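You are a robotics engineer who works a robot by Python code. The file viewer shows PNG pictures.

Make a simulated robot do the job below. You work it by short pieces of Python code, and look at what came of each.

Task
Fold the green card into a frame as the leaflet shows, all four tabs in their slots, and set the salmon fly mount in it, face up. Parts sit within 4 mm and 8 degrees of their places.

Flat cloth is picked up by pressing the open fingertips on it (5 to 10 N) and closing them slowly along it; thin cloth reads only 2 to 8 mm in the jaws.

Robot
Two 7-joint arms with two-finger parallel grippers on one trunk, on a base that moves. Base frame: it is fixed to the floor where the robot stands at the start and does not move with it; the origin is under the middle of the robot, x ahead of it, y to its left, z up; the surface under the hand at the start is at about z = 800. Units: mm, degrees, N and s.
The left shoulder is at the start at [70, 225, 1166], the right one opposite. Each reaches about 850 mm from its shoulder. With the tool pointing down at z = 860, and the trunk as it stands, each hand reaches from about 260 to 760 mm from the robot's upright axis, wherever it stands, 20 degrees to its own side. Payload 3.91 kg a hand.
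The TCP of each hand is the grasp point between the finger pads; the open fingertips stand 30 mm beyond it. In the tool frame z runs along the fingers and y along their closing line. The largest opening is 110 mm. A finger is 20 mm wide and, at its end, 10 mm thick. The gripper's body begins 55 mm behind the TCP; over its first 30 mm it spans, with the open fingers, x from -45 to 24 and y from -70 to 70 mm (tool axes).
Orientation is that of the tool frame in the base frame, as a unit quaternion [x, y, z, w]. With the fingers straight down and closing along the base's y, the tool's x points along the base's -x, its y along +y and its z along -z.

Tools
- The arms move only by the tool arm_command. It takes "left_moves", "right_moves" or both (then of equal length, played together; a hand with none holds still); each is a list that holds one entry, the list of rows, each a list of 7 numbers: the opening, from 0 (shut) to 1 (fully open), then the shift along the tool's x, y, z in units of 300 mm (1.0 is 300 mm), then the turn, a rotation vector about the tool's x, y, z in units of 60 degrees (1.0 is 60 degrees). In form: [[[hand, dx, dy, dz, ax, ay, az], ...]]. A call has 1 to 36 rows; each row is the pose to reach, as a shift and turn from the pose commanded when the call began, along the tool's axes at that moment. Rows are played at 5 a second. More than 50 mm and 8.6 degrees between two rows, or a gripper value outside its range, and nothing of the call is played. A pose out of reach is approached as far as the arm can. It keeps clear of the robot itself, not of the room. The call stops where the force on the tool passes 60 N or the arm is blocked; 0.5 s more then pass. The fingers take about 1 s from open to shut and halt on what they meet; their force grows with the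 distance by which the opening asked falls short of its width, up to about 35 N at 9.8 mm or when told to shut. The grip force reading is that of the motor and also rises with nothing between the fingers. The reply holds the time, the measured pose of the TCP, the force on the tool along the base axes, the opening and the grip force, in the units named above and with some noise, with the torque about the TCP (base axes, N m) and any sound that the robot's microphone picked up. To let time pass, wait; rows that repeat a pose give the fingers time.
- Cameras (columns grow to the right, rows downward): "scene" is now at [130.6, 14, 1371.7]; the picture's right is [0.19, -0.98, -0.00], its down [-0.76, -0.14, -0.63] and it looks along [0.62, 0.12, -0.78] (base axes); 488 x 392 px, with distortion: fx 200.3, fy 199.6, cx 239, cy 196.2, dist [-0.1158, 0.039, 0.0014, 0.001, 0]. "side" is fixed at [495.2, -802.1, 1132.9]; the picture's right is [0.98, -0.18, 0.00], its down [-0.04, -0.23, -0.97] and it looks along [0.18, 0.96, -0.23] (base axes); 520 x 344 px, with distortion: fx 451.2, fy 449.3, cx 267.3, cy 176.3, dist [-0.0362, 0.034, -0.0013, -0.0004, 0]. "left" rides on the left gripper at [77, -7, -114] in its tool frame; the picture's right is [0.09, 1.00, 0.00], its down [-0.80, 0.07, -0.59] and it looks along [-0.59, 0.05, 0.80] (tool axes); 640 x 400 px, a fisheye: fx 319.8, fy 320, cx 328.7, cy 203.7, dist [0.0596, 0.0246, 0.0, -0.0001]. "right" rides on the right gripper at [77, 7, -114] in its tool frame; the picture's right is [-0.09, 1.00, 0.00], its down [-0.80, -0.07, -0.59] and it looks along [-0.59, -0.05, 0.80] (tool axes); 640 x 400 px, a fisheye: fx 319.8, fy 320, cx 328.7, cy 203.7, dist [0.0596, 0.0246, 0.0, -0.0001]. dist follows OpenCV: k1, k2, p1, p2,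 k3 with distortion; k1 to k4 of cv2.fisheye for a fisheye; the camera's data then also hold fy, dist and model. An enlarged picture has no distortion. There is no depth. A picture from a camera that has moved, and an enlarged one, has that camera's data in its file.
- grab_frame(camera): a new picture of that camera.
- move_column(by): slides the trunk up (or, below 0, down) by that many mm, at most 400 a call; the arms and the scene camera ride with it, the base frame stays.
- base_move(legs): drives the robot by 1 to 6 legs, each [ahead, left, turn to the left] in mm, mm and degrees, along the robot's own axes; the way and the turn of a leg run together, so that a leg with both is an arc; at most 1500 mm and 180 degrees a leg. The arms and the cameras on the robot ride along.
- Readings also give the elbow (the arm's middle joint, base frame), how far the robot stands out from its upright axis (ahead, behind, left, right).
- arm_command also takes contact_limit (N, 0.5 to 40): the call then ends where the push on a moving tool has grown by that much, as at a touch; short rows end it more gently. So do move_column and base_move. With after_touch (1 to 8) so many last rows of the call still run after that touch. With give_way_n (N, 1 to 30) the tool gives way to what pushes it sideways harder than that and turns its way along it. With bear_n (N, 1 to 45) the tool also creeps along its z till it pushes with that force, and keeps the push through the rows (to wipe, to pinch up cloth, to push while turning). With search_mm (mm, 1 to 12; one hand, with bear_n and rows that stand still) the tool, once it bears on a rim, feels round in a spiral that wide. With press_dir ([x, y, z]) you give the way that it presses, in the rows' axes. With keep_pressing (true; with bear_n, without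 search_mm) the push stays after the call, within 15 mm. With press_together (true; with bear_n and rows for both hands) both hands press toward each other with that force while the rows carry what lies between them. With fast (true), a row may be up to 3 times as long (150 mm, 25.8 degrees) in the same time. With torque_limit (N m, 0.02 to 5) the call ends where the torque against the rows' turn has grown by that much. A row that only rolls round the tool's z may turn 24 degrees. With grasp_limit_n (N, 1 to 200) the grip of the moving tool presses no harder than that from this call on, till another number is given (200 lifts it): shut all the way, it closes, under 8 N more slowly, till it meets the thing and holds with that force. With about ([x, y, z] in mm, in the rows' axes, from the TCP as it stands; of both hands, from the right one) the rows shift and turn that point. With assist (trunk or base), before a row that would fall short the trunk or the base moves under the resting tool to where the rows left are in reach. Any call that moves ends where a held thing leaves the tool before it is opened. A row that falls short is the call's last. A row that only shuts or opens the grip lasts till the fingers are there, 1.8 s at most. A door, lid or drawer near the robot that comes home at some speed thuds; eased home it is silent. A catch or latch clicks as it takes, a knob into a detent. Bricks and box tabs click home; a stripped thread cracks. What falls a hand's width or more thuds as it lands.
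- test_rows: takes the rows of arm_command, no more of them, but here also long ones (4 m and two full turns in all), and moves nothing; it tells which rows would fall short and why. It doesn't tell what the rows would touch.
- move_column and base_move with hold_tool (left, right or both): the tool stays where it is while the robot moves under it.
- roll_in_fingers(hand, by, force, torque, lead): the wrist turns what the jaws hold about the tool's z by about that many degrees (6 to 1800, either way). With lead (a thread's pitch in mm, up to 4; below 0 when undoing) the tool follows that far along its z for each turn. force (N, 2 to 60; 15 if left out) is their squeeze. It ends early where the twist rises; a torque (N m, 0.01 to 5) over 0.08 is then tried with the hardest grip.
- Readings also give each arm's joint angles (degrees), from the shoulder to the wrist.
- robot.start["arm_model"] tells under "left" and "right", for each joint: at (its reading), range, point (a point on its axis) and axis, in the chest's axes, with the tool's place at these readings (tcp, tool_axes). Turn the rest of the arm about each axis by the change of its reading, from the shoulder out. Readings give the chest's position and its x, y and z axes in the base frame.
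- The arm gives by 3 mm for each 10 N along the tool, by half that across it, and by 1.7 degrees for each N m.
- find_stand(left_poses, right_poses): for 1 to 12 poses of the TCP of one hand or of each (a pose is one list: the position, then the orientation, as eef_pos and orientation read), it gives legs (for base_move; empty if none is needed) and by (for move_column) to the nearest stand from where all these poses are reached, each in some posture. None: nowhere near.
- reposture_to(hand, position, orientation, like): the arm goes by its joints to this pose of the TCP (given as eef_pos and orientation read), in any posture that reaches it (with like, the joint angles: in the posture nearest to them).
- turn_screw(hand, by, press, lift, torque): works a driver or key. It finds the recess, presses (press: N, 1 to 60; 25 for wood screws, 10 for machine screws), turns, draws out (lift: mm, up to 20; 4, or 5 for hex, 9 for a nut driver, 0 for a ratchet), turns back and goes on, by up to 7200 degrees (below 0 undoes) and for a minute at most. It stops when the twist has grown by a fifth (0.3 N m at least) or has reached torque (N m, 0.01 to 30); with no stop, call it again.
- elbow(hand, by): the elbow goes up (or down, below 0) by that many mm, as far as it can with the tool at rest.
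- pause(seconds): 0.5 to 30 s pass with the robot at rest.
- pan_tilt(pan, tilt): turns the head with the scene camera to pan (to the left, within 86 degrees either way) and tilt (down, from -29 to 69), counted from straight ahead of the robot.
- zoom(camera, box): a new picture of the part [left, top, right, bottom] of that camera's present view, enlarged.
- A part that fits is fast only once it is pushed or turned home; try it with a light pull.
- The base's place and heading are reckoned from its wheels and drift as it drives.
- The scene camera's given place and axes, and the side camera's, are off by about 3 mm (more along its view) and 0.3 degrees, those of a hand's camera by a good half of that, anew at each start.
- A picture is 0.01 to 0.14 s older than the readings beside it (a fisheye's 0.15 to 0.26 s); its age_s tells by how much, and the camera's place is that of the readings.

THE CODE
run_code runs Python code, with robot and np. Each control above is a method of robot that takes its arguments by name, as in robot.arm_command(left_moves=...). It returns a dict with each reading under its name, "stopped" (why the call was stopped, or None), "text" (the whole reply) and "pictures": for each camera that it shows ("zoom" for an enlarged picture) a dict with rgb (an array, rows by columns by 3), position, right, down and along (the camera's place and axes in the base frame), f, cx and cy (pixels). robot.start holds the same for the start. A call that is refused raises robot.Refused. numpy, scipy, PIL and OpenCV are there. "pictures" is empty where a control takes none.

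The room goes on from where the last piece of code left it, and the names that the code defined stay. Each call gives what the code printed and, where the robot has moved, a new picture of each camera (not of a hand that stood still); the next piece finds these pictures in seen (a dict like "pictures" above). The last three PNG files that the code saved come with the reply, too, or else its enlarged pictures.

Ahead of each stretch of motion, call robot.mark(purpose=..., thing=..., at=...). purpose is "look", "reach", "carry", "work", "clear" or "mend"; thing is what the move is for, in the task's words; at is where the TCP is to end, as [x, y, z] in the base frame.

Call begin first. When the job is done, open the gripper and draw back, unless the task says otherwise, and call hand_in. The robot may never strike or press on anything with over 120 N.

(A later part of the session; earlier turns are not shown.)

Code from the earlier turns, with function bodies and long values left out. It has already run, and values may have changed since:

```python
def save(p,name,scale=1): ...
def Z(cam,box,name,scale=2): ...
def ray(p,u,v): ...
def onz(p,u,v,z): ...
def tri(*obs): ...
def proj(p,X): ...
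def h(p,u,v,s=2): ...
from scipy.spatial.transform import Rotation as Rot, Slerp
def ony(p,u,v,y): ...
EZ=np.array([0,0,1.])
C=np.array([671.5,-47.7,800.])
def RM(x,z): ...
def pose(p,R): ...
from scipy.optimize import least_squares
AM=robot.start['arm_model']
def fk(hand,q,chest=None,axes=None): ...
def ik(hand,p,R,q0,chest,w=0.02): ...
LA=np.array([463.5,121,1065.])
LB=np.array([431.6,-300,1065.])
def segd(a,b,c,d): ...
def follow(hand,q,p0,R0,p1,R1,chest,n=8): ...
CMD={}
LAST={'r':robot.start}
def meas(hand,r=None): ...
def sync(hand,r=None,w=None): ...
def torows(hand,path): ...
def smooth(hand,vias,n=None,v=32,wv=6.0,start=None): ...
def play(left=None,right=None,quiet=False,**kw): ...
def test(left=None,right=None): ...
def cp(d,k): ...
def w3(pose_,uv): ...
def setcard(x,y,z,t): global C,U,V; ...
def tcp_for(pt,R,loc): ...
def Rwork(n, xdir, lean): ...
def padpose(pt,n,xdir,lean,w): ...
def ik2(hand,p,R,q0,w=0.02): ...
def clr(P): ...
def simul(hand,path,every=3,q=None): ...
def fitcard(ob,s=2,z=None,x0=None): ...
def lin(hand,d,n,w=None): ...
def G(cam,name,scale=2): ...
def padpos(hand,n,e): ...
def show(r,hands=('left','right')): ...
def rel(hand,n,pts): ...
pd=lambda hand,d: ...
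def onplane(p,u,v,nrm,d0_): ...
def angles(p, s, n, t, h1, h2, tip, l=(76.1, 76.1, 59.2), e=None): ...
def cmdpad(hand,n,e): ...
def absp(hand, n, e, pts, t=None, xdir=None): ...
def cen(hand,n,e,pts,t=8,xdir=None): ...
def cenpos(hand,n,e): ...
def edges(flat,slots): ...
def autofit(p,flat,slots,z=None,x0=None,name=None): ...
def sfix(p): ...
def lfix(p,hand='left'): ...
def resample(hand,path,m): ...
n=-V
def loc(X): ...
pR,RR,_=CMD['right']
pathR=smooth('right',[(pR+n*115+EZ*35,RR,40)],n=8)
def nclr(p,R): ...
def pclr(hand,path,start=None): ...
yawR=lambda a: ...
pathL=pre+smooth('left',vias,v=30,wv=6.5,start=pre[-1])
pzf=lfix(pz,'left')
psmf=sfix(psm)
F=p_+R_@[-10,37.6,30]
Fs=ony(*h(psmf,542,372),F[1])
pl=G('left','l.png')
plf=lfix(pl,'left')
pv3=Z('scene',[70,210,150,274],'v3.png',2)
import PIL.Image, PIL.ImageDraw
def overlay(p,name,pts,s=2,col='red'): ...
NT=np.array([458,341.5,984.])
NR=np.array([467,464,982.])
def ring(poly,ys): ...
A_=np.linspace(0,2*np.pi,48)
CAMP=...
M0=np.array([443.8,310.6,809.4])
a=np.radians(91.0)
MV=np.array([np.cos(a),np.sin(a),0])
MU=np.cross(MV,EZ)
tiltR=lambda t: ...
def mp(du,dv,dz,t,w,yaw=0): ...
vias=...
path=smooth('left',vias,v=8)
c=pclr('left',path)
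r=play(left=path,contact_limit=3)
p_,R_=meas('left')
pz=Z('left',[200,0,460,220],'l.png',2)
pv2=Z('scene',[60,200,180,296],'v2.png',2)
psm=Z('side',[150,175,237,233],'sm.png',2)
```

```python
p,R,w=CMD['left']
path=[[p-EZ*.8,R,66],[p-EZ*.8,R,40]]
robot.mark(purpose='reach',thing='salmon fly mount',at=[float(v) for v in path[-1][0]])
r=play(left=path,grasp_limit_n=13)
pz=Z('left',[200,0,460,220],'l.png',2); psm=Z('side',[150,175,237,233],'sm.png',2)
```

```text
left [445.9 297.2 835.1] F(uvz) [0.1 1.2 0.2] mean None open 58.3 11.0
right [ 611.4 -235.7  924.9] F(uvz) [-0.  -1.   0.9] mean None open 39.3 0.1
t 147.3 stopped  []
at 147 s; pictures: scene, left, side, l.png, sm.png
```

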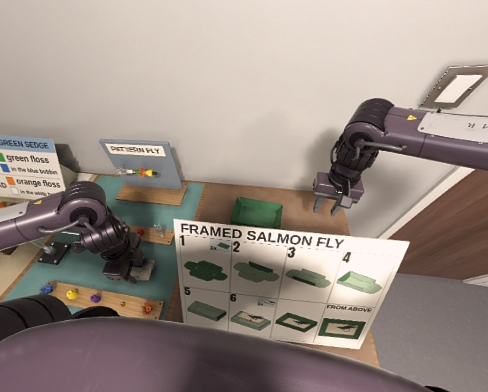

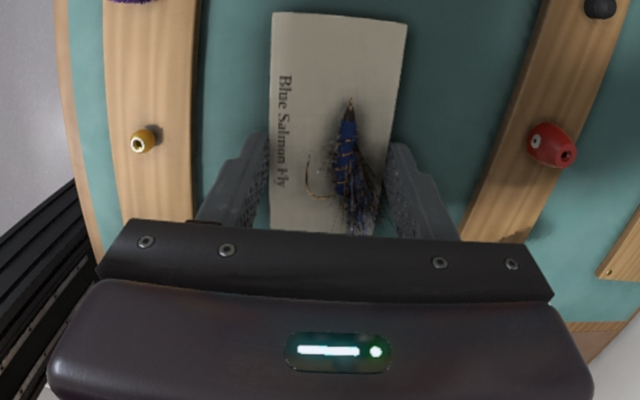

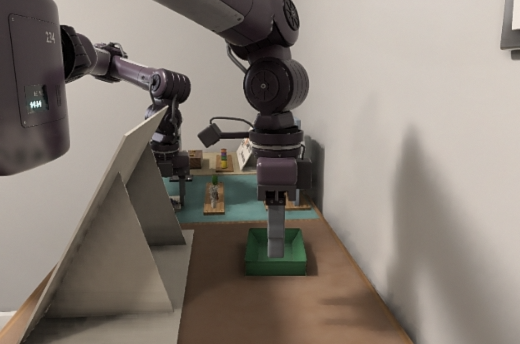

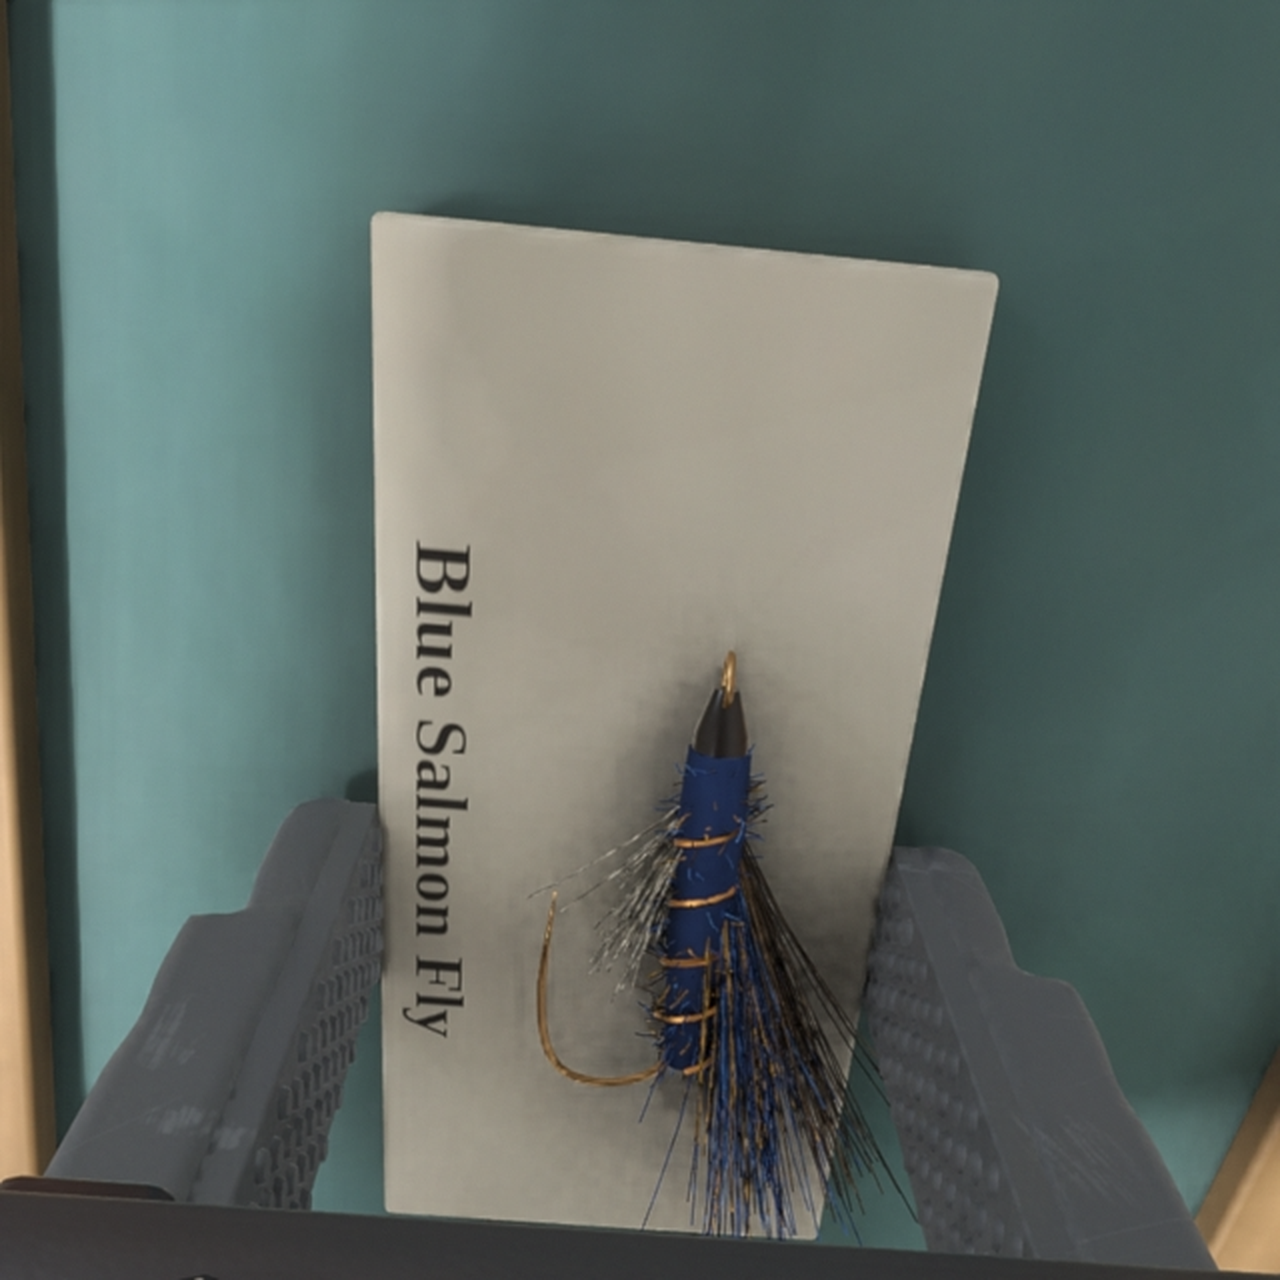

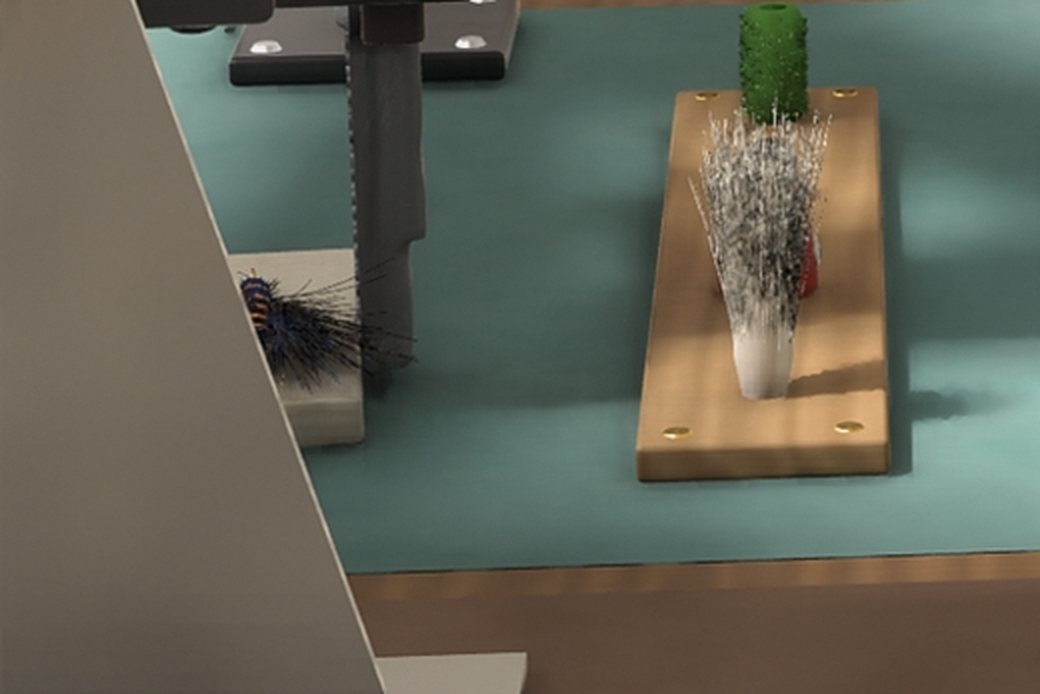

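```python
MW,ML=29.55,56.6
def fitmount(p,uv,x0):
    P=np.array([[-MW,ML,0],[MW,ML,0],[MW,-ML,0],[-MW,-ML,0]])[:len(uv)]; ob=np.array([h(p,*a)[1:] for a in uv])
    f=lambda x:(proj(p,x[:3]+Rot.from_rotvec(np.radians(x[3:])).apply(P))-ob).ravel()
    s=least_squares(f,x0); print('mount',s.x.round(2).tolist(),'res',s.fun.round(1)); return s.x
p_,R_=meas('left'); x=fitmount(lfix(pz,'left'),[(372,211),(1000,273),(817,1240),(385,1212)],np.r_[M0,0,0,1])
mloc=R_.T@(x[:3]-p_); Rloc=R_.T@Rot.from_rotvec([0,0,np.radians(x[5])]).as_matrix(); print('in tool',mloc)
def mpose(top,yaw,w=40,pitch=0):
    R=Rot.from_euler('xz',[pitch,yaw],degrees=True).as_matrix()@Rloc.T; return (np.array(top)-R@mloc,R,w)
p,R,w=CMD['left']; hov=mpose(C+EZ*48,-10.9); sl=Slerp([0,1],Rot.from_matrix([R,hov[1]])); Ri=lambda t:sl(t).as_matrix()
vias=[(p+[-1,-3,8],R,w),(p+[-2,-25,40],R,w),(np.array([458,256,912]),R,w),(np.array([515,243,927]),Ri(.2),w),(np.array([592,158,925]),Ri(.55),w),(np.array([636,15,900]),Ri(.93),w),hov]
path=smooth('left',vias,v=26); c=pclr('left',path); print(len(path),c); simul('left',path,2); assert c.min()>=9
robot.mark(purpose='carry',thing='salmon fly mount',at=[float(v) for v in mpose(C+EZ*14,-10.9)[0]])
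r=play(left=path)
p_,R_=meas('left'); print(p_-path[-1][0],np.degrees(Rot.from_matrix(R_@path[-1][1].T).as_rotvec()))
pz=Z('left',[200,0,460,220],'l.png',2); ps=Z('side',[225,190,330,280],'s.png',2); pr=Z('right',[450,0,640,190],'r.png',2)
```

```text
mount [446.28, 309.84, 808.23, -0.18, -0.05, 1.11] res [-0.  -0.1 -0.1  0.1  0.1  0.   0.  -0. ]
in tool [ 9.8  0.7 28. ]
21 [ 10.  10.  10.  10.  18.  40.  52.  69.  90. 116. 144. 170. 195. 219. 244. 270. 295. 318. 337. 350. 357.]
left 1 [443. 291. 846.] err 0.8 [ 43.  92. -59. 142. -84. -15.  60.] j5 [ 459.  275. 1108.] clr 153 cam 253
left 3 [443. 268. 882.] err 8.6 [-35. 100.  26. 144. -84.  -3.  69.] j5 [ 462.  244. 1143.] clr 129 cam 221
left 5 [477. 251. 921.] err 0.0 [-33. 109.  34. 143. -83.   7.  72.] j5 [ 469.  221. 1183.] clr 115 cam 199
left 7 [533. 233. 927.] err 0.0 [-40. 121.  38. 132. -76.  11.  69.] j5 [ 519.  201. 1189.] clr 119 cam 194
left 9 [575. 187. 926.] err 0.0 [-48. 133.  44. 123. -70.  15.  71.] j5 [ 555.  155. 1186.] clr 122 cam 178
left 11 [602. 135. 923.] err 0.0 [-53. 144.  48. 115. -68.  18.  73.] j5 [ 578.  104. 1183.] clr 138 cam 168
left 13 [622.  79. 914.] err 9.3 [-66. 147.  63. 107. -74.  13.  71.] j5 [ 597.   65. 1178.] clr 156 cam 171
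left 15 [635.  21. 901.] err 43.1 [-66. 147.  61. 108. -64.  11.  72.] j5 [ 593.   66. 1170.] clr 156 cam 188
left 17 [642. -30. 887.] err 75.0 [-66. 147.  59. 109. -54.   9.  73.] j5 [ 590.   69. 1159.] clr 151 cam 203
left 19 [645. -57. 878.] err 92.7 [-66. 147.  58. 110. -48.   8.  74.] j5 [ 587.   72. 1152.] clr 146 cam 209
left 20 [645. -61. 877.] err 95.0 [-66. 147.  58. 110. -48.   8.  74.] j5 [ 587.   72. 1151.] clr 146 cam 210
left [444.4 279.7 863.9] F(uvz) [ 0.3 -1.2 -0.3] mean None open 58.3 10.4
right [ 611.3 -235.6  925.1] F(uvz) [0.1 0.  0.2] mean None open 39.3 0.1
t 152.6 stopped  []
[-200.6  340.4  -12.8] [ 0.1  0.4 12.1]
at 153 s; pictures: scene, left, side, l.png, s.png, r.png
```

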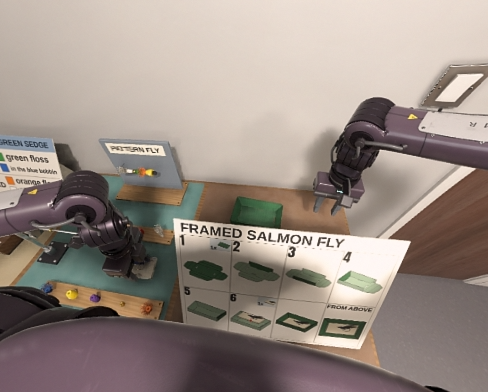

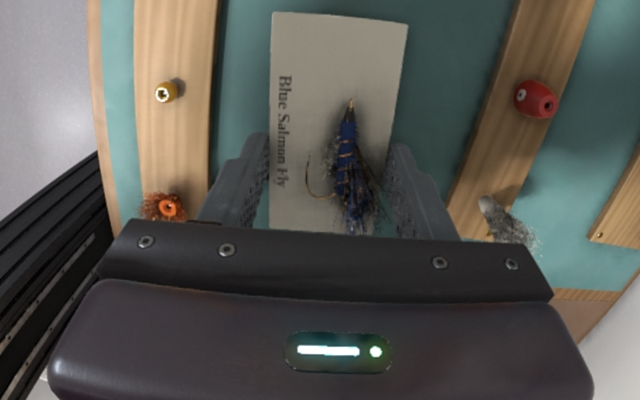

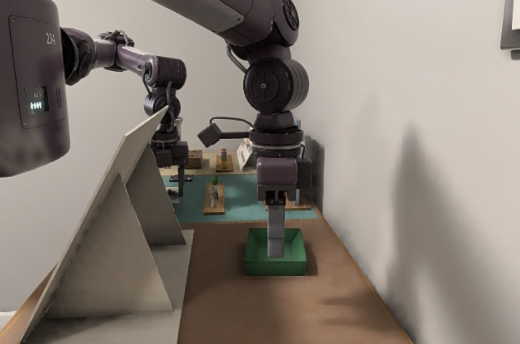

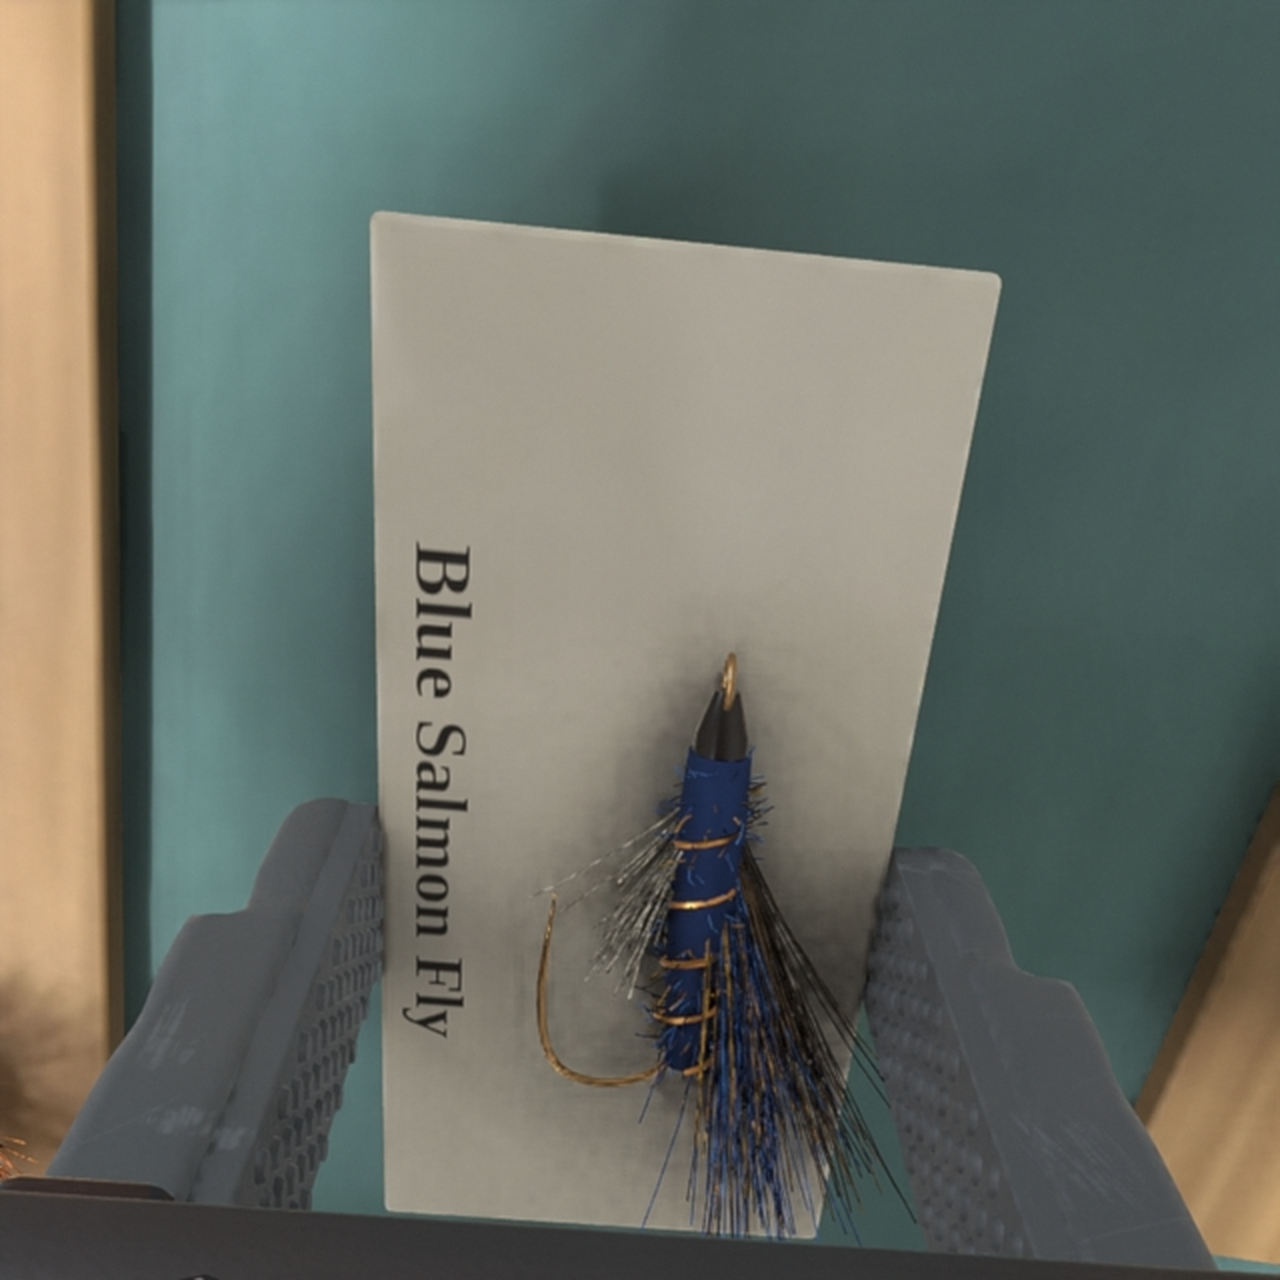

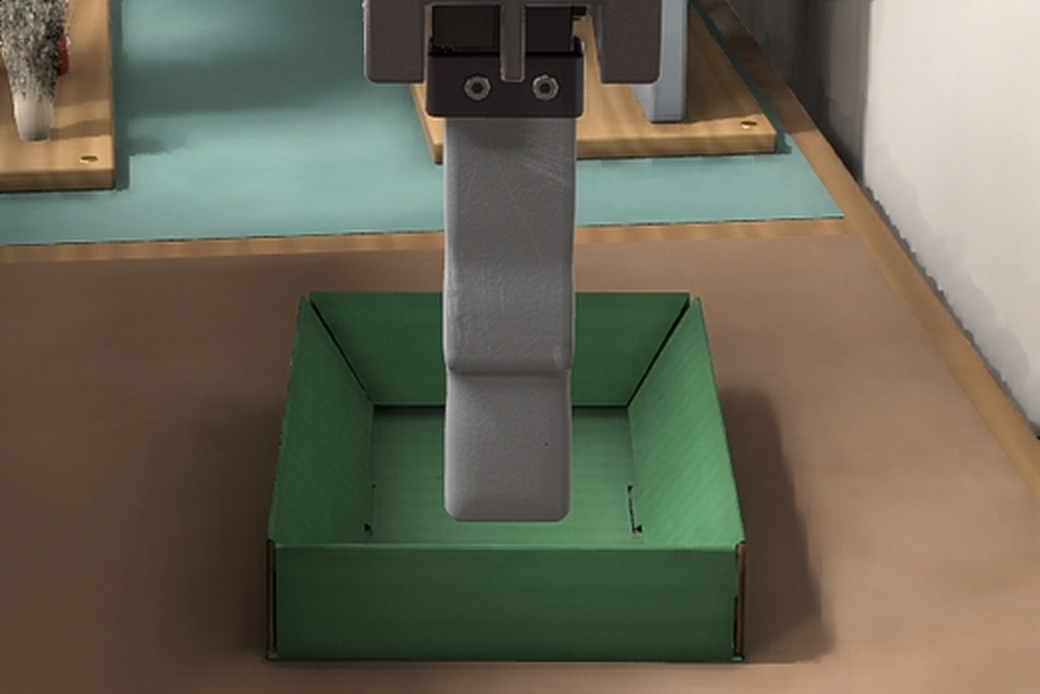

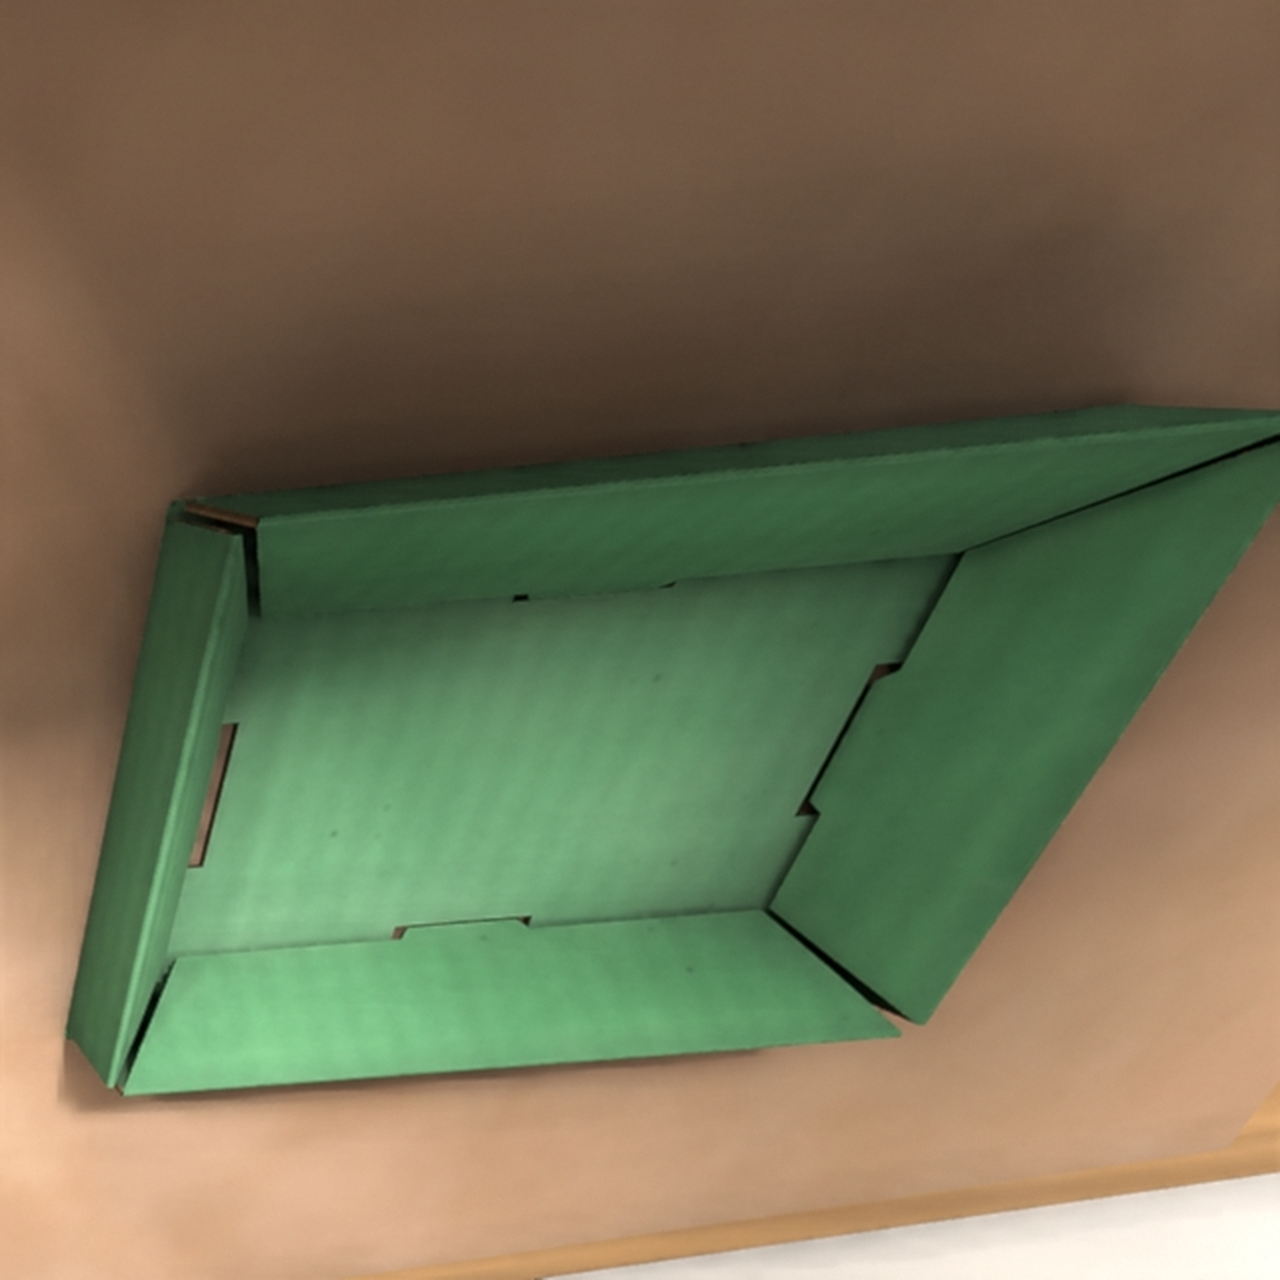

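```python
print(r['text']); print(AM['left']['range'])
pv2=Z('scene',[40,170,190,296],'v2.png',2)
```

```text
time: 152.6
left_eef_pos: [444.4, 279.7, 863.9]
left_orientation: [0.7, 0.712, 0.032, -0.041]
left_ft_force: [0.1, -1.2, -0.3]
left_ft_torque: [-0.02, 0.01, -0.01]
left_opening: 58.3
left_finger_force: 10.4
left_joint angles: [-21.5, 95.4, 9.5, 144.4, -84.3, -9.1, 65.3]
left_elbow: [315.4, 498.1, 1184.6]
left hand out of reach, approached as far as the arm can: row 4 (row 4: joint 4, 5 at its end (1 is at the shoulder); short by 22.0 mm and 0.0 degrees)
right_eef_pos: [611.3, -235.6, 925.1]
right_orientation: [0.094, 0.996, 0.0, 0.0]
right_ft_force: [0.1, 0.0, 0.2]
right_ft_torque: [0.01, -0.03, -0.03]
right_opening: 39.3
right_finger_force: 0.1
right_joint angles: [113.1, 34.5, -116.3, 99.1, -74.3, 16.5, 155.2]
right_elbow: [396.3, -426.9, 1256.8]
left joints allow a turn about the tool's z of: [230.0, -100.0]
trunk travel left (down, up): [-660.0, 280.0]
robot x, y, heading: [137.4, -3.5, -8.2]
stands out: [546.0, 265.0, 595.0, 456.0]
chest position: [146.3, -2.5, 1163.4]
chest axes: [[0.9898, -0.1427, -0.0033], [0.1427, 0.9898, -0.001], [0.0034, 0.0005, 1.0]]
head pan, tilt: [10.8, 50.8]
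[[-66.0, 170.0], [-23.0, 147.0], [-147.0, 147.0], [2.0, 144.0], [-84.0, 84.0], [-115.0, 115.0], [-172.0, 172.0]]
at 153 s; pictures: v2.png
```

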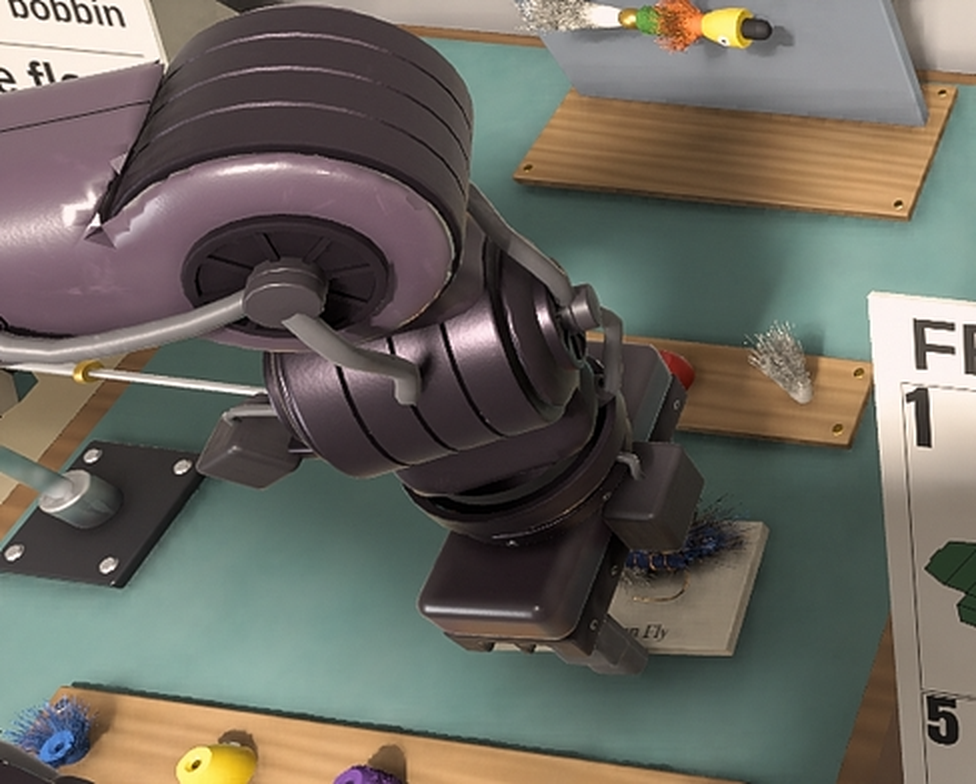

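```python
sync('left',w=40); p0,R0,_=CMD['left']; q0=np.array(r['left_joint angles']); chest=np.array(r['chest position']); AX=r['chest axes']
offk=p0-fk('left',q0,chest,AX)[0][-1]
# hand + mount point cloud, leaflet surface cloud
BODY=np.vstack([CAMP[::3],[[x,y,z] for x in (-21,24) for y in np.linspace(-70,70,8) for z in (-55,-80,-100)],[[-45,y,z] for y in (-17,17) for z in (-60,-100)],[mloc+Rloc@[a,b,-8] for a in (-30,0,30) for b in (-57,0,57)]])
LF=np.array([a+(b-a)*t for t in np.linspace(0,1,25) for a,b in ((LA,LB),(LA,np.array([330,131,800])),(np.array([415,120,985]),np.array([490,110,805])))]+[[556,250,z] for z in (830,850,868)])
from scipy.spatial.distance import cdist
def ikc(p,R,q,dz,w=.02):
    rg=np.array(AM['left']['range'])
    def f(qq):
        P,Rt=fk('left',qq,chest+offk+EZ*dz,AX); return np.r_[P[-1]-p,np.degrees(Rot.from_matrix(Rt@R.T).as_rotvec())*3,w*(qq-q)]
    s=least_squares(f,np.clip(q,rg[:,0]+.1,rg[:,1]-.1),bounds=(rg[:,0],rg[:,1])); return s.x,np.linalg.norm(s.fun[:6])
def jline(qa,qb,dz,m=9):
    for t in np.linspace(0,1,m):
        P,Rt=fk('left',qa+(qb-qa)*t,chest+offk+EZ*dz,AX); X=P[-1]+BODY@Rt.T; dd=NR-NT; tt=np.clip((X-NT)@dd/(dd@dd),0,1)
        print('  ',P[-1].round(0),'tilt %.0f'%np.degrees(np.arccos((Rt@Rloc)[2,2])),'arm %.0f body %.0f needle %.0f'%(clr(P),cdist(X,LF).min(),np.linalg.norm(X-NT-tt[:,None]*dd,axis=1).min()))
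for dz,goal,like in ((80,[545,235,935],[100,70,-110,125,-70,0,70]),(80,[600,140,930],[100,50,-110,110,-65,10,70]),(80,[470,285,940],[100,85,-115,135,-78,-5,65])):
    qb,er=ikc(np.array(goal,float),Ri(.3),np.array(like,float),dz); print(dz,goal,qb.round(0),er); jline(q0,qb,dz)
# B: trunk up under the resting tool, then the same Cartesian way
vias=[(np.array([446,268,890]),R0,40),(np.array([460,256,914]),R0,40),(np.array([515,243,927]),Ri(.2),40),(np.array([592,158,925]),Ri(.55),40),(np.array([636,15,900]),Ri(.93),40),hov]
path=smooth('left',vias,v=26)
for H in (100,140):
    q=q0.copy()
    for dz in np.linspace(0,H,11)[1:]: q,er=ikc(p0,R0,q,dz)
    print('H',H,q.round(0))
    for i,(p,R,w) in enumerate(path):
        q,er=ikc(p,R,q,H); P,_=fk('left',q,chest+offk+EZ*H,AX)
        if i%2: print('  ',p.round(0),q.round(0),'err %.1f clr %.0f'%(er,clr(P)),'elbow',P[3].round(0))
```

```text
80 [545, 235, 935] [ 102.   66. -114.  125.  -82.   -6.   63.] 0.001493037813917905
code109:15: RuntimeWarning: invalid value encountered in arccos
  print('  ',P[-1].round(0),'tilt %.0f'%np.degrees(np.arccos((Rt@Rloc)[2,2])),'arm %.0f body %.0f needle %.0f'%(clr(P),cdist(X,LF).min(),np.linalg.norm(X-NT-tt[:,None]*dd,axis=1).min()))
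   [444. 280. 944.] tilt nan arm 147 body 91 needle 47
   [450. 275. 937.] tilt 3 arm 149 body 82 needle 45
   [457. 262. 930.] tilt 7 arm 144 body 77 needle 50
   [467. 245. 924.] tilt 10 arm 134 body 65 needle 38
   [477. 226. 920.] tilt 12 arm 121 body 55 needle 36
   [489. 212. 919.] tilt 12 arm 111 body 46 needle 45
   [504. 207. 920.] tilt 10 arm 107 body 32 needle 60
   [522. 213. 925.] tilt 6 arm 112 body 32 needle 78
   [545. 235. 935.] tilt nan arm 129 body 34 needle 87
80 [600, 140, 930] [ 103.   42. -116.  110.  -76.    1.   72.] 0.0024890794668860775
   [444. 280. 944.] tilt nan arm 147 body 91 needle 47
   [453. 263. 931.] tilt 7 arm 144 body 80 needle 52
   [465. 230. 919.] tilt 14 arm 130 body 59 needle 29
   [478. 190. 911.] tilt 20 arm 108 body 17 needle 34
   [491. 149. 908.] tilt 24 arm 86 body 18 needle 64
   [505. 117. 908.] tilt 24 arm 76 body 9 needle 99
   [524. 101. 908.] tilt 20 arm 84 body 28 needle 131
   [554. 108. 913.] tilt 11 arm 105 body 53 needle 158
   [600. 140. 930.] tilt nan arm 136 body 51 needle 184
80 [470, 285, 940] [ 135.   84. -147.  139.  -84.   -9.   59.] 0.8589149991130132
   [444. 280. 944.] tilt nan arm 147 body 91 needle 47
   [445. 283. 942.] tilt 1 arm 152 body 89 needle 42
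   [446. 280. 939.] tilt 2 arm 152 body 87 needle 42
   [447. 273. 936.] tilt 4 arm 148 body 86 needle 46
   [451. 267. 934.] tilt 5 arm 144 body 86 needle 52
   [455. 262. 933.] tilt 5 arm 139 body 80 needle 55
   [460. 263. 934.] tilt 4 arm 138 body 76 needle 57
   [465. 271. 936.] tilt 2 arm 141 body 75 needle 51
   [470. 284. 940.] tilt nan arm 149 body 69 needle 41
H 100 [-58. 111.  16. 133. -55. -21.  61.]
   [445. 273. 879.] [-55. 112.  17. 135. -58. -19.  64.] err 0.0 clr 134 elbow [ 392.  470. 1313.]
   [463. 255. 916.] [-51. 116.  22. 138. -63. -12.  71.] err 0.0 clr 118 elbow [ 403.  458. 1336.]
   [521. 240. 927.] [-53. 124.  29. 129. -61.  -4.  69.] err 0.0 clr 119 elbow [ 433.  429. 1354.]
   [567. 198. 926.] [-60. 136.  36. 120. -58.   2.  71.] err 0.0 clr 120 elbow [ 475.  381. 1361.]
   [598. 145. 924.] [-65. 147.  42. 112. -58.   6.  73.] err 0.0 clr 134 elbow [ 506.  330. 1359.]
   [619.  89. 916.] [-66. 147.  44. 110. -52.   6.  72.] err 29.6 clr 143 elbow [ 509.  327. 1355.]
   [634.  29. 903.] [-66. 147.  44. 111. -43.   5.  71.] err 67.1 clr 146 elbow [ 509.  327. 1355.]
   [642. -26. 888.] [-66. 147.  44. 112. -35.   3.  71.] err 105.3 clr 143 elbow [ 509.  327. 1354.]
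   [645. -57. 878.] [-66. 147.  43. 112. -31.   2.  71.] err 128.3 clr 141 elbow [ 509.  327. 1354.]
H 140 [-66. 124.  12. 128. -40. -21.  63.]
   [445. 273. 879.] [-63. 124.  13. 130. -42. -20.  65.] err 0.0 clr 134 elbow [ 441.  433. 1362.]
   [463. 255. 916.] [-57. 126.  16. 133. -49. -15.  71.] err 0.0 clr 118 elbow [ 442.  424. 1386.]
   [521. 240. 927.] [-58. 132.  22. 126. -49.  -6.  70.] err 0.0 clr 119 elbow [ 461.  400. 1398.]
   [567. 198. 926.] [-63. 142.  30. 117. -49.   0.  72.] err 0.0 clr 120 elbow [ 494.  354. 1396.]
   [598. 145. 924.] [-66. 147.  35. 112. -48.   3.  73.] err 13.0 clr 131 elbow [ 509.  329. 1392.]
   [619.  89. 916.] [-66. 147.  37. 111. -42.   3.  71.] err 46.5 clr 138 elbow [ 509.  329. 1393.]
   [634.  29. 903.] [-66. 147.  38. 111. -35.   2.  70.] err 85.3 clr 141 elbow [ 509.  328. 1393.]
   [642. -26. 888.] [-66. 147.  38. 112. -29.   1.  70.] err 124.9 clr 140 elbow [ 509.  328. 1393.]
   [645. -57. 878.] [-66. 147.  38. 113. -26.   1.  70.] err 148.7 clr 138 elbow [ 509.  328. 1393.]
at 153 s; pictures: none, as the robot has not moved
```

```python
goal=np.array([545,258,955.]); qb,er=ikc(goal,Ri(.3),np.array([98,70,-108,125,-75,0,65.]),90); print(qb.round(0),er); jline(q0,qb,90)
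print([round(nclr(p0+EZ*z,R0)) for z in range(0,91,10)])
robot.mark(purpose='carry',thing='salmon fly mount',at=[float(v) for v in p0+EZ*90])
r=robot.move_column(by=90); LAST['r']=r; show(r); sync('left',w=40); sync('right',w=40)
p0,R0,_=CMD['left']; q0=np.array(r['left_joint angles']); chest=np.array(r['chest position']); AX=r['chest axes']; offk=p0-fk('left',q0,chest,AX)[0][-1]
print(q0,chest); qb,er=ikc(goal,Ri(.3),qb,0); print(qb.round(0),er); jline(q0,qb,0)
```

```text
[ 105.   71. -115.  125.  -84.   -5.   59.] 0.0036526084392893886
   [444. 280. 954.] tilt nan arm 148 body 96 needle 51
   [451. 278. 949.] tilt 3 arm 151 body 87 needle 47
   [459. 270. 944.] tilt 5 arm 149 body 80 needle 50
   [468. 257. 939.] tilt 8 arm 142 body 70 needle 56
   [480. 243. 936.] tilt 10 arm 133 body 57 needle 51
   [493. 233. 936.] tilt 10 arm 127 body 47 needle 54
   [507. 230. 938.] tilt 8 arm 125 body 40 needle 66
   [525. 238. 944.] tilt 5 arm 132 body 40 needle 80
   [545. 258. 955.] tilt nan arm 149 body 57 needle 71
[7, 9, 15, 23, 33, 42, 52, 62, 72, 80]
left [444.7 278.8 953.6] F(uvz) [ 0.4 -0.3 -0.4] mean None open 58.3 10.3
right [ 610.4 -236.8 1014.3] F(uvz) [-0.8  0.8  0.6] mean None open 39.3 0.1
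t 154.8 stopped  []
[-22.9  93.9  10.9 144.2 -85.2 -10.2  64.8] [ 146.6   -3.3 1254.6]
[ 105.   71. -115.  125.  -84.   -5.   59.] 9.572050196540361e-05
   [445. 279. 954.] tilt nan arm 147 body 96 needle 52
   [451. 276. 949.] tilt 3 arm 150 body 87 needle 48
   [459. 267. 943.] tilt 6 arm 146 body 81 needle 53
   [469. 254. 939.] tilt 8 arm 139 body 69 needle 56
   [480. 241. 936.] tilt 10 arm 131 body 56 needle 52
   [493. 231. 936.] tilt 10 arm 124 body 47 needle 55
   [508. 229. 938.] tilt 8 arm 124 body 40 needle 68
   [525. 237. 944.] tilt 5 arm 131 body 40 needle 81
   [545. 258. 955.] tilt nan arm 149 body 57 needle 71
at 155 s; pictures: scene, right, left, side
```

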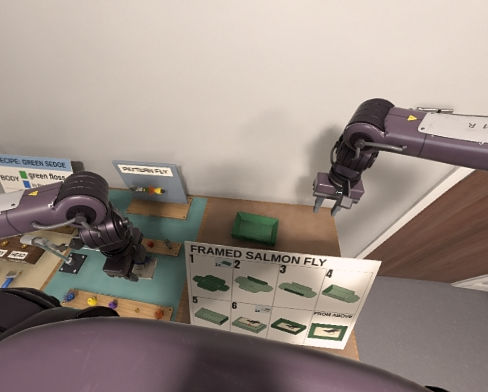

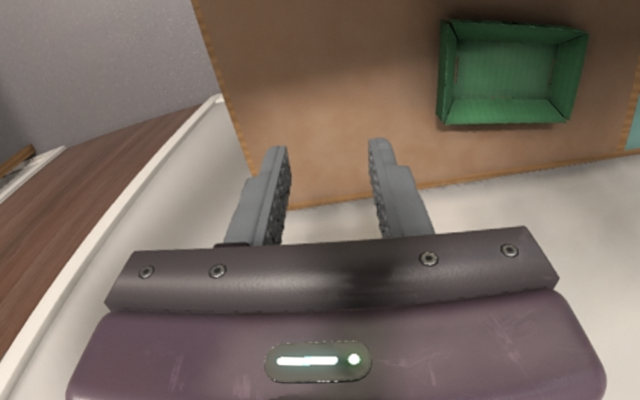

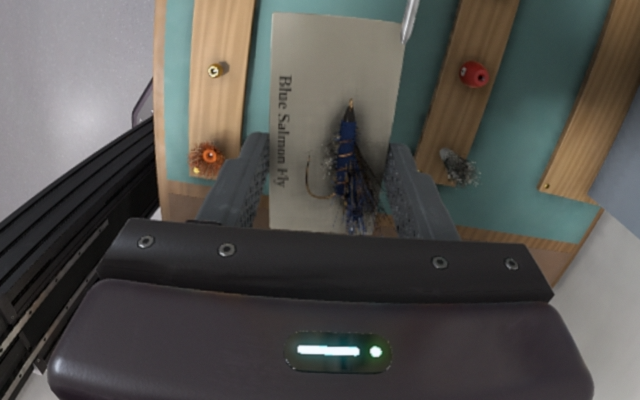

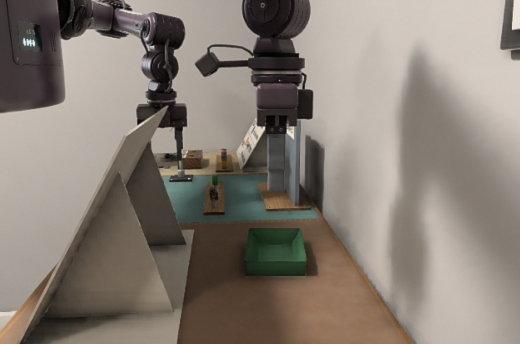

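```python
qb,er=ikc(goal,Ri(.3),np.array([118,69,-130,125,-79,-7,60.]),0); print(qb.round(0),er); jline(q0,qb,0)
assert er<.1 and qb[4]>-82 and qb[2]>-140
robot.mark(purpose='carry',thing='salmon fly mount',at=[float(v) for v in goal])
r=robot.reposture_to(hand='left',position=[float(v) for v in goal],orientation=[float(v) for v in Rot.from_matrix(Ri(.3)).as_quat()],like=[float(v) for v in qb]); LAST['r']=r
print(r['text']); sync('left',w=40)
hov=mpose(C+EZ*48,-10.9)
pathL=smooth('left',[(np.array([598,158,940]),Ri(.6),40),(np.array([636,15,903]),Ri(.93),40),hov],v=30)
pR,RR,_=CMD['right']; pathR=smooth('right',[(pR+n*55,RR,40)],n=6)
simul('left',pathL,2); simul('right',pathR,6); test(left=pathL,right=pathR)
```

```text
[ 117.   68. -129.  126.  -79.   -3.   60.] 0.0007240183292437533
   [445. 279. 954.] tilt nan arm 147 body 96 needle 52
   [450. 272. 947.] tilt 4 arm 147 body 89 needle 51
   [457. 257. 941.] tilt 8 arm 140 body 81 needle 59
   [466. 238. 936.] tilt 11 arm 129 body 69 needle 49
   [477. 220. 933.] tilt 13 arm 117 body 52 needle 49
   [489. 210. 933.] tilt 13 arm 109 body 45 needle 56
   [504. 211. 936.] tilt 10 arm 110 body 37 needle 69
   [523. 226. 942.] tilt 6 arm 123 body 41 needle 86
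   [545. 258. 955.] tilt nan arm 149 body 57 needle 71
Traceback (most recent call last):
  File "code111", line 4, in <module>
    r=robot.reposture_to(hand='left',position=[float(v) for v in goal],orientation=[float(v) for v in Rot.from_matrix(Ri(.3)).as_quat()],like=[float(v) for v in qb]); LAST['r']=r
Refused: it found no way there; nothing moved
at 155 s; pictures: scene, side
```

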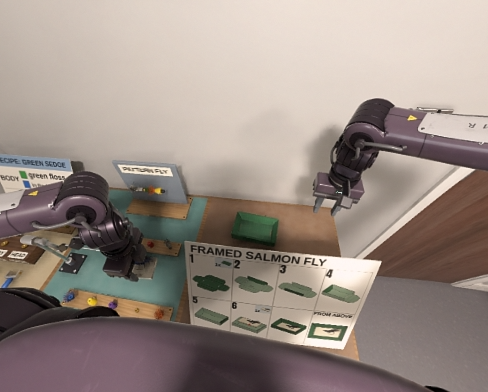

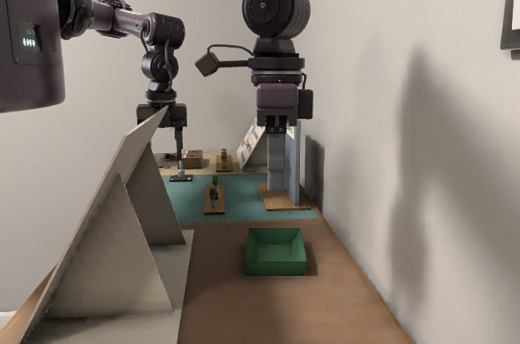

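```python
r=LAST['r']
hov=mpose(C+EZ*48,-10.9)
pathL=smooth('left',[(np.array([530,255,950]),Ri(.2),40),(np.array([598,158,940]),Ri(.6),40),(np.array([636,15,903]),Ri(.93),40),hov],v=30)
pR,RR,_=CMD['right']; pathR=smooth('right',[(pR+n*55,RR,40)],n=6)
simul('left',pathL,2); test(left=pathL,right=pathR)
for goal_,like in (([560,275,975],[118,72,-125,122,-79,0,60]),([520,285,950],[118,78,-130,130,-79,-7,60]),([580,260,1000],[122,69,-125,120,-79,7,60])):
    qb,er=ikc(np.array(goal_,float),Ri(.2),np.array(like,float),0); print(goal_,qb.round(0),er); jline(q0,qb,0,7)
```

```text
left 1 [468. 276. 953.] err 0.0 [-31. 104.  16. 140. -76.  -6.  65.] j5 [ 476.  253. 1217.] clr 144 cam 225
left 3 [526. 257. 950.] err 0.0 [-44. 119.  26. 130. -66.   0.  65.] j5 [ 525.  230. 1214.] clr 138 cam 215
left 5 [572. 210. 946.] err 0.0 [-54. 133.  35. 121. -61.   5.  69.] j5 [ 563.  181. 1209.] clr 132 cam 195
left 7 [602. 147. 938.] err 0.0 [-61. 146.  42. 113. -59.   9.  72.] j5 [ 588.  117. 1200.] clr 138 cam 175
left 9 [622.  83. 923.] err 27.3 [-66. 147.  47. 110. -55.   7.  72.] j5 [ 595.   99. 1196.] clr 148 cam 172
left 11 [636.  17. 904.] err 70.1 [-66. 147.  46. 111. -44.   5.  71.] j5 [ 590.  102. 1189.] clr 147 cam 189
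left 13 [643. -40. 884.] err 111.3 [-66. 147.  45. 112. -35.   3.  72.] j5 [ 585.  105. 1182.] clr 143 cam 205
left 15 [645. -61. 877.] err 126.8 [-66. 147.  44. 112. -32.   3.  72.] j5 [ 583.  106. 1180.] clr 141 cam 210
left hand would fall short: row 9, 10, 11, 12, 13, 14, 15, 16 (row 9: joint 1, 2 at its end (1 is at the shoulder); short by 13.0 mm and 0.0 degrees; another posture of the arm reaches the last pose; with assist the robot looks for a place from which the rows are in reach)
[560, 275, 975] [ 119.   71. -126.  123.  -83.   -0.   56.] 0.0007050723848950266
   [445. 279. 954.] tilt nan arm 147 body 96 needle 52
   [456. 273. 948.] tilt 4 arm 149 body 84 needle 50
   [469. 256. 943.] tilt 8 arm 142 body 71 needle 59
   [487. 238. 941.] tilt 11 arm 132 body 54 needle 55
   [507. 229. 944.] tilt 10 arm 129 body 46 needle 69
   [532. 240. 954.] tilt 6 arm 142 body 50 needle 80
   [560. 275. 975.] tilt nan arm 175 body 75 needle 75
[520, 285, 950] [ 118.   78. -130.  129.  -82.   -7.   56.] 0.0008683934037278636
   [445. 279. 954.] tilt nan arm 147 body 96 needle 52
   [451. 277. 948.] tilt 3 arm 150 body 87 needle 47
   [460. 267. 942.] tilt 6 arm 146 body 81 needle 53
   [471. 255. 938.] tilt 7 arm 138 body 66 needle 56
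   [485. 250. 937.] tilt 7 arm 134 body 53 needle 56
   [502. 259. 941.] tilt 4 arm 141 body 47 needle 61
   [520. 285. 950.] tilt nan arm 161 body 49 needle 44
[580, 260, 1000] [ 122.   65. -126.  120.  -83.    5.   58.] 0.0006939409957805318
   [445. 279. 954.] tilt nan arm 147 body 96 needle 52
   [457. 268. 948.] tilt 6 arm 147 body 85 needle 53
   [473. 243. 944.] tilt 11 arm 136 body 67 needle 57
   [493. 218. 946.] tilt 14 arm 123 body 54 needle 61
   [517. 206. 954.] tilt 13 arm 121 body 40 needle 86
   [546. 218. 970.] tilt 8 arm 141 body 67 needle 101
   [ 580.  260. 1000.] tilt nan arm 184 body 100 needle 97
at 155 s; pictures: scene, side
```

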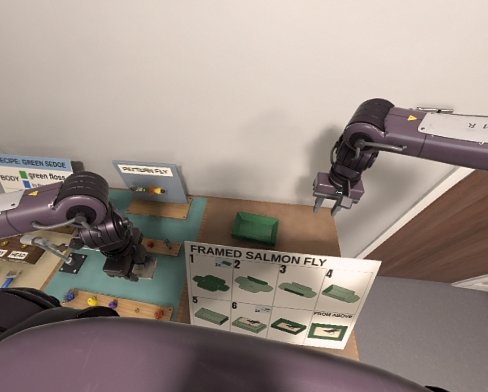

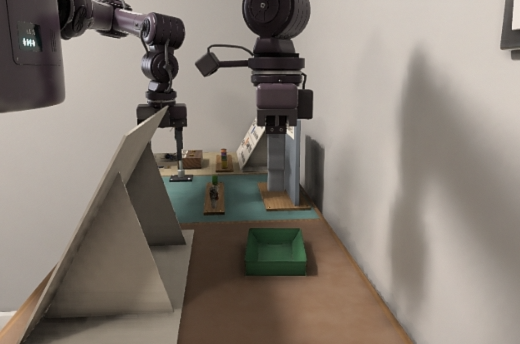

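```python
done=False
for goal_,like in (([560,275,965],[122,71,-130,123,-79,0,57]),([525,285,945],[122,77,-134,129,-79,-7,57]),([580,260,990],[126,65,-131,120,-79,5,58])):
    goal=np.array(goal_,float); qb,er=ikc(goal,Ri(.2),np.array(like,float),0); print(goal_,qb.round(0),er)
    robot.mark(purpose='carry',thing='salmon fly mount',at=[float(v) for v in goal])
    try:
        r=robot.reposture_to(hand='left',position=[float(v) for v in goal],orientation=[float(v) for v in Rot.from_matrix(Ri(.2)).as_quat()],like=[float(v) for v in qb]); LAST['r']=r
        print(r['text']); sync('left',w=40); done=True; break
    except robot.Refused as ex: print(ex)
```

```text
[560, 275, 965] [ 121.   70. -131.  122.  -80.   -1.   56.] 0.0003032386052969334
it found no way there; nothing moved
[525, 285, 945] [ 121.   76. -135.  128.  -79.   -6.   56.] 0.00041626315327916377
it found no way there; nothing moved
[580, 260, 990] [ 125.   64. -132.  120.  -79.    5.   58.] 0.00029442876274484234
it found no way there; nothing moved
at 155 s; pictures: scene, side
```

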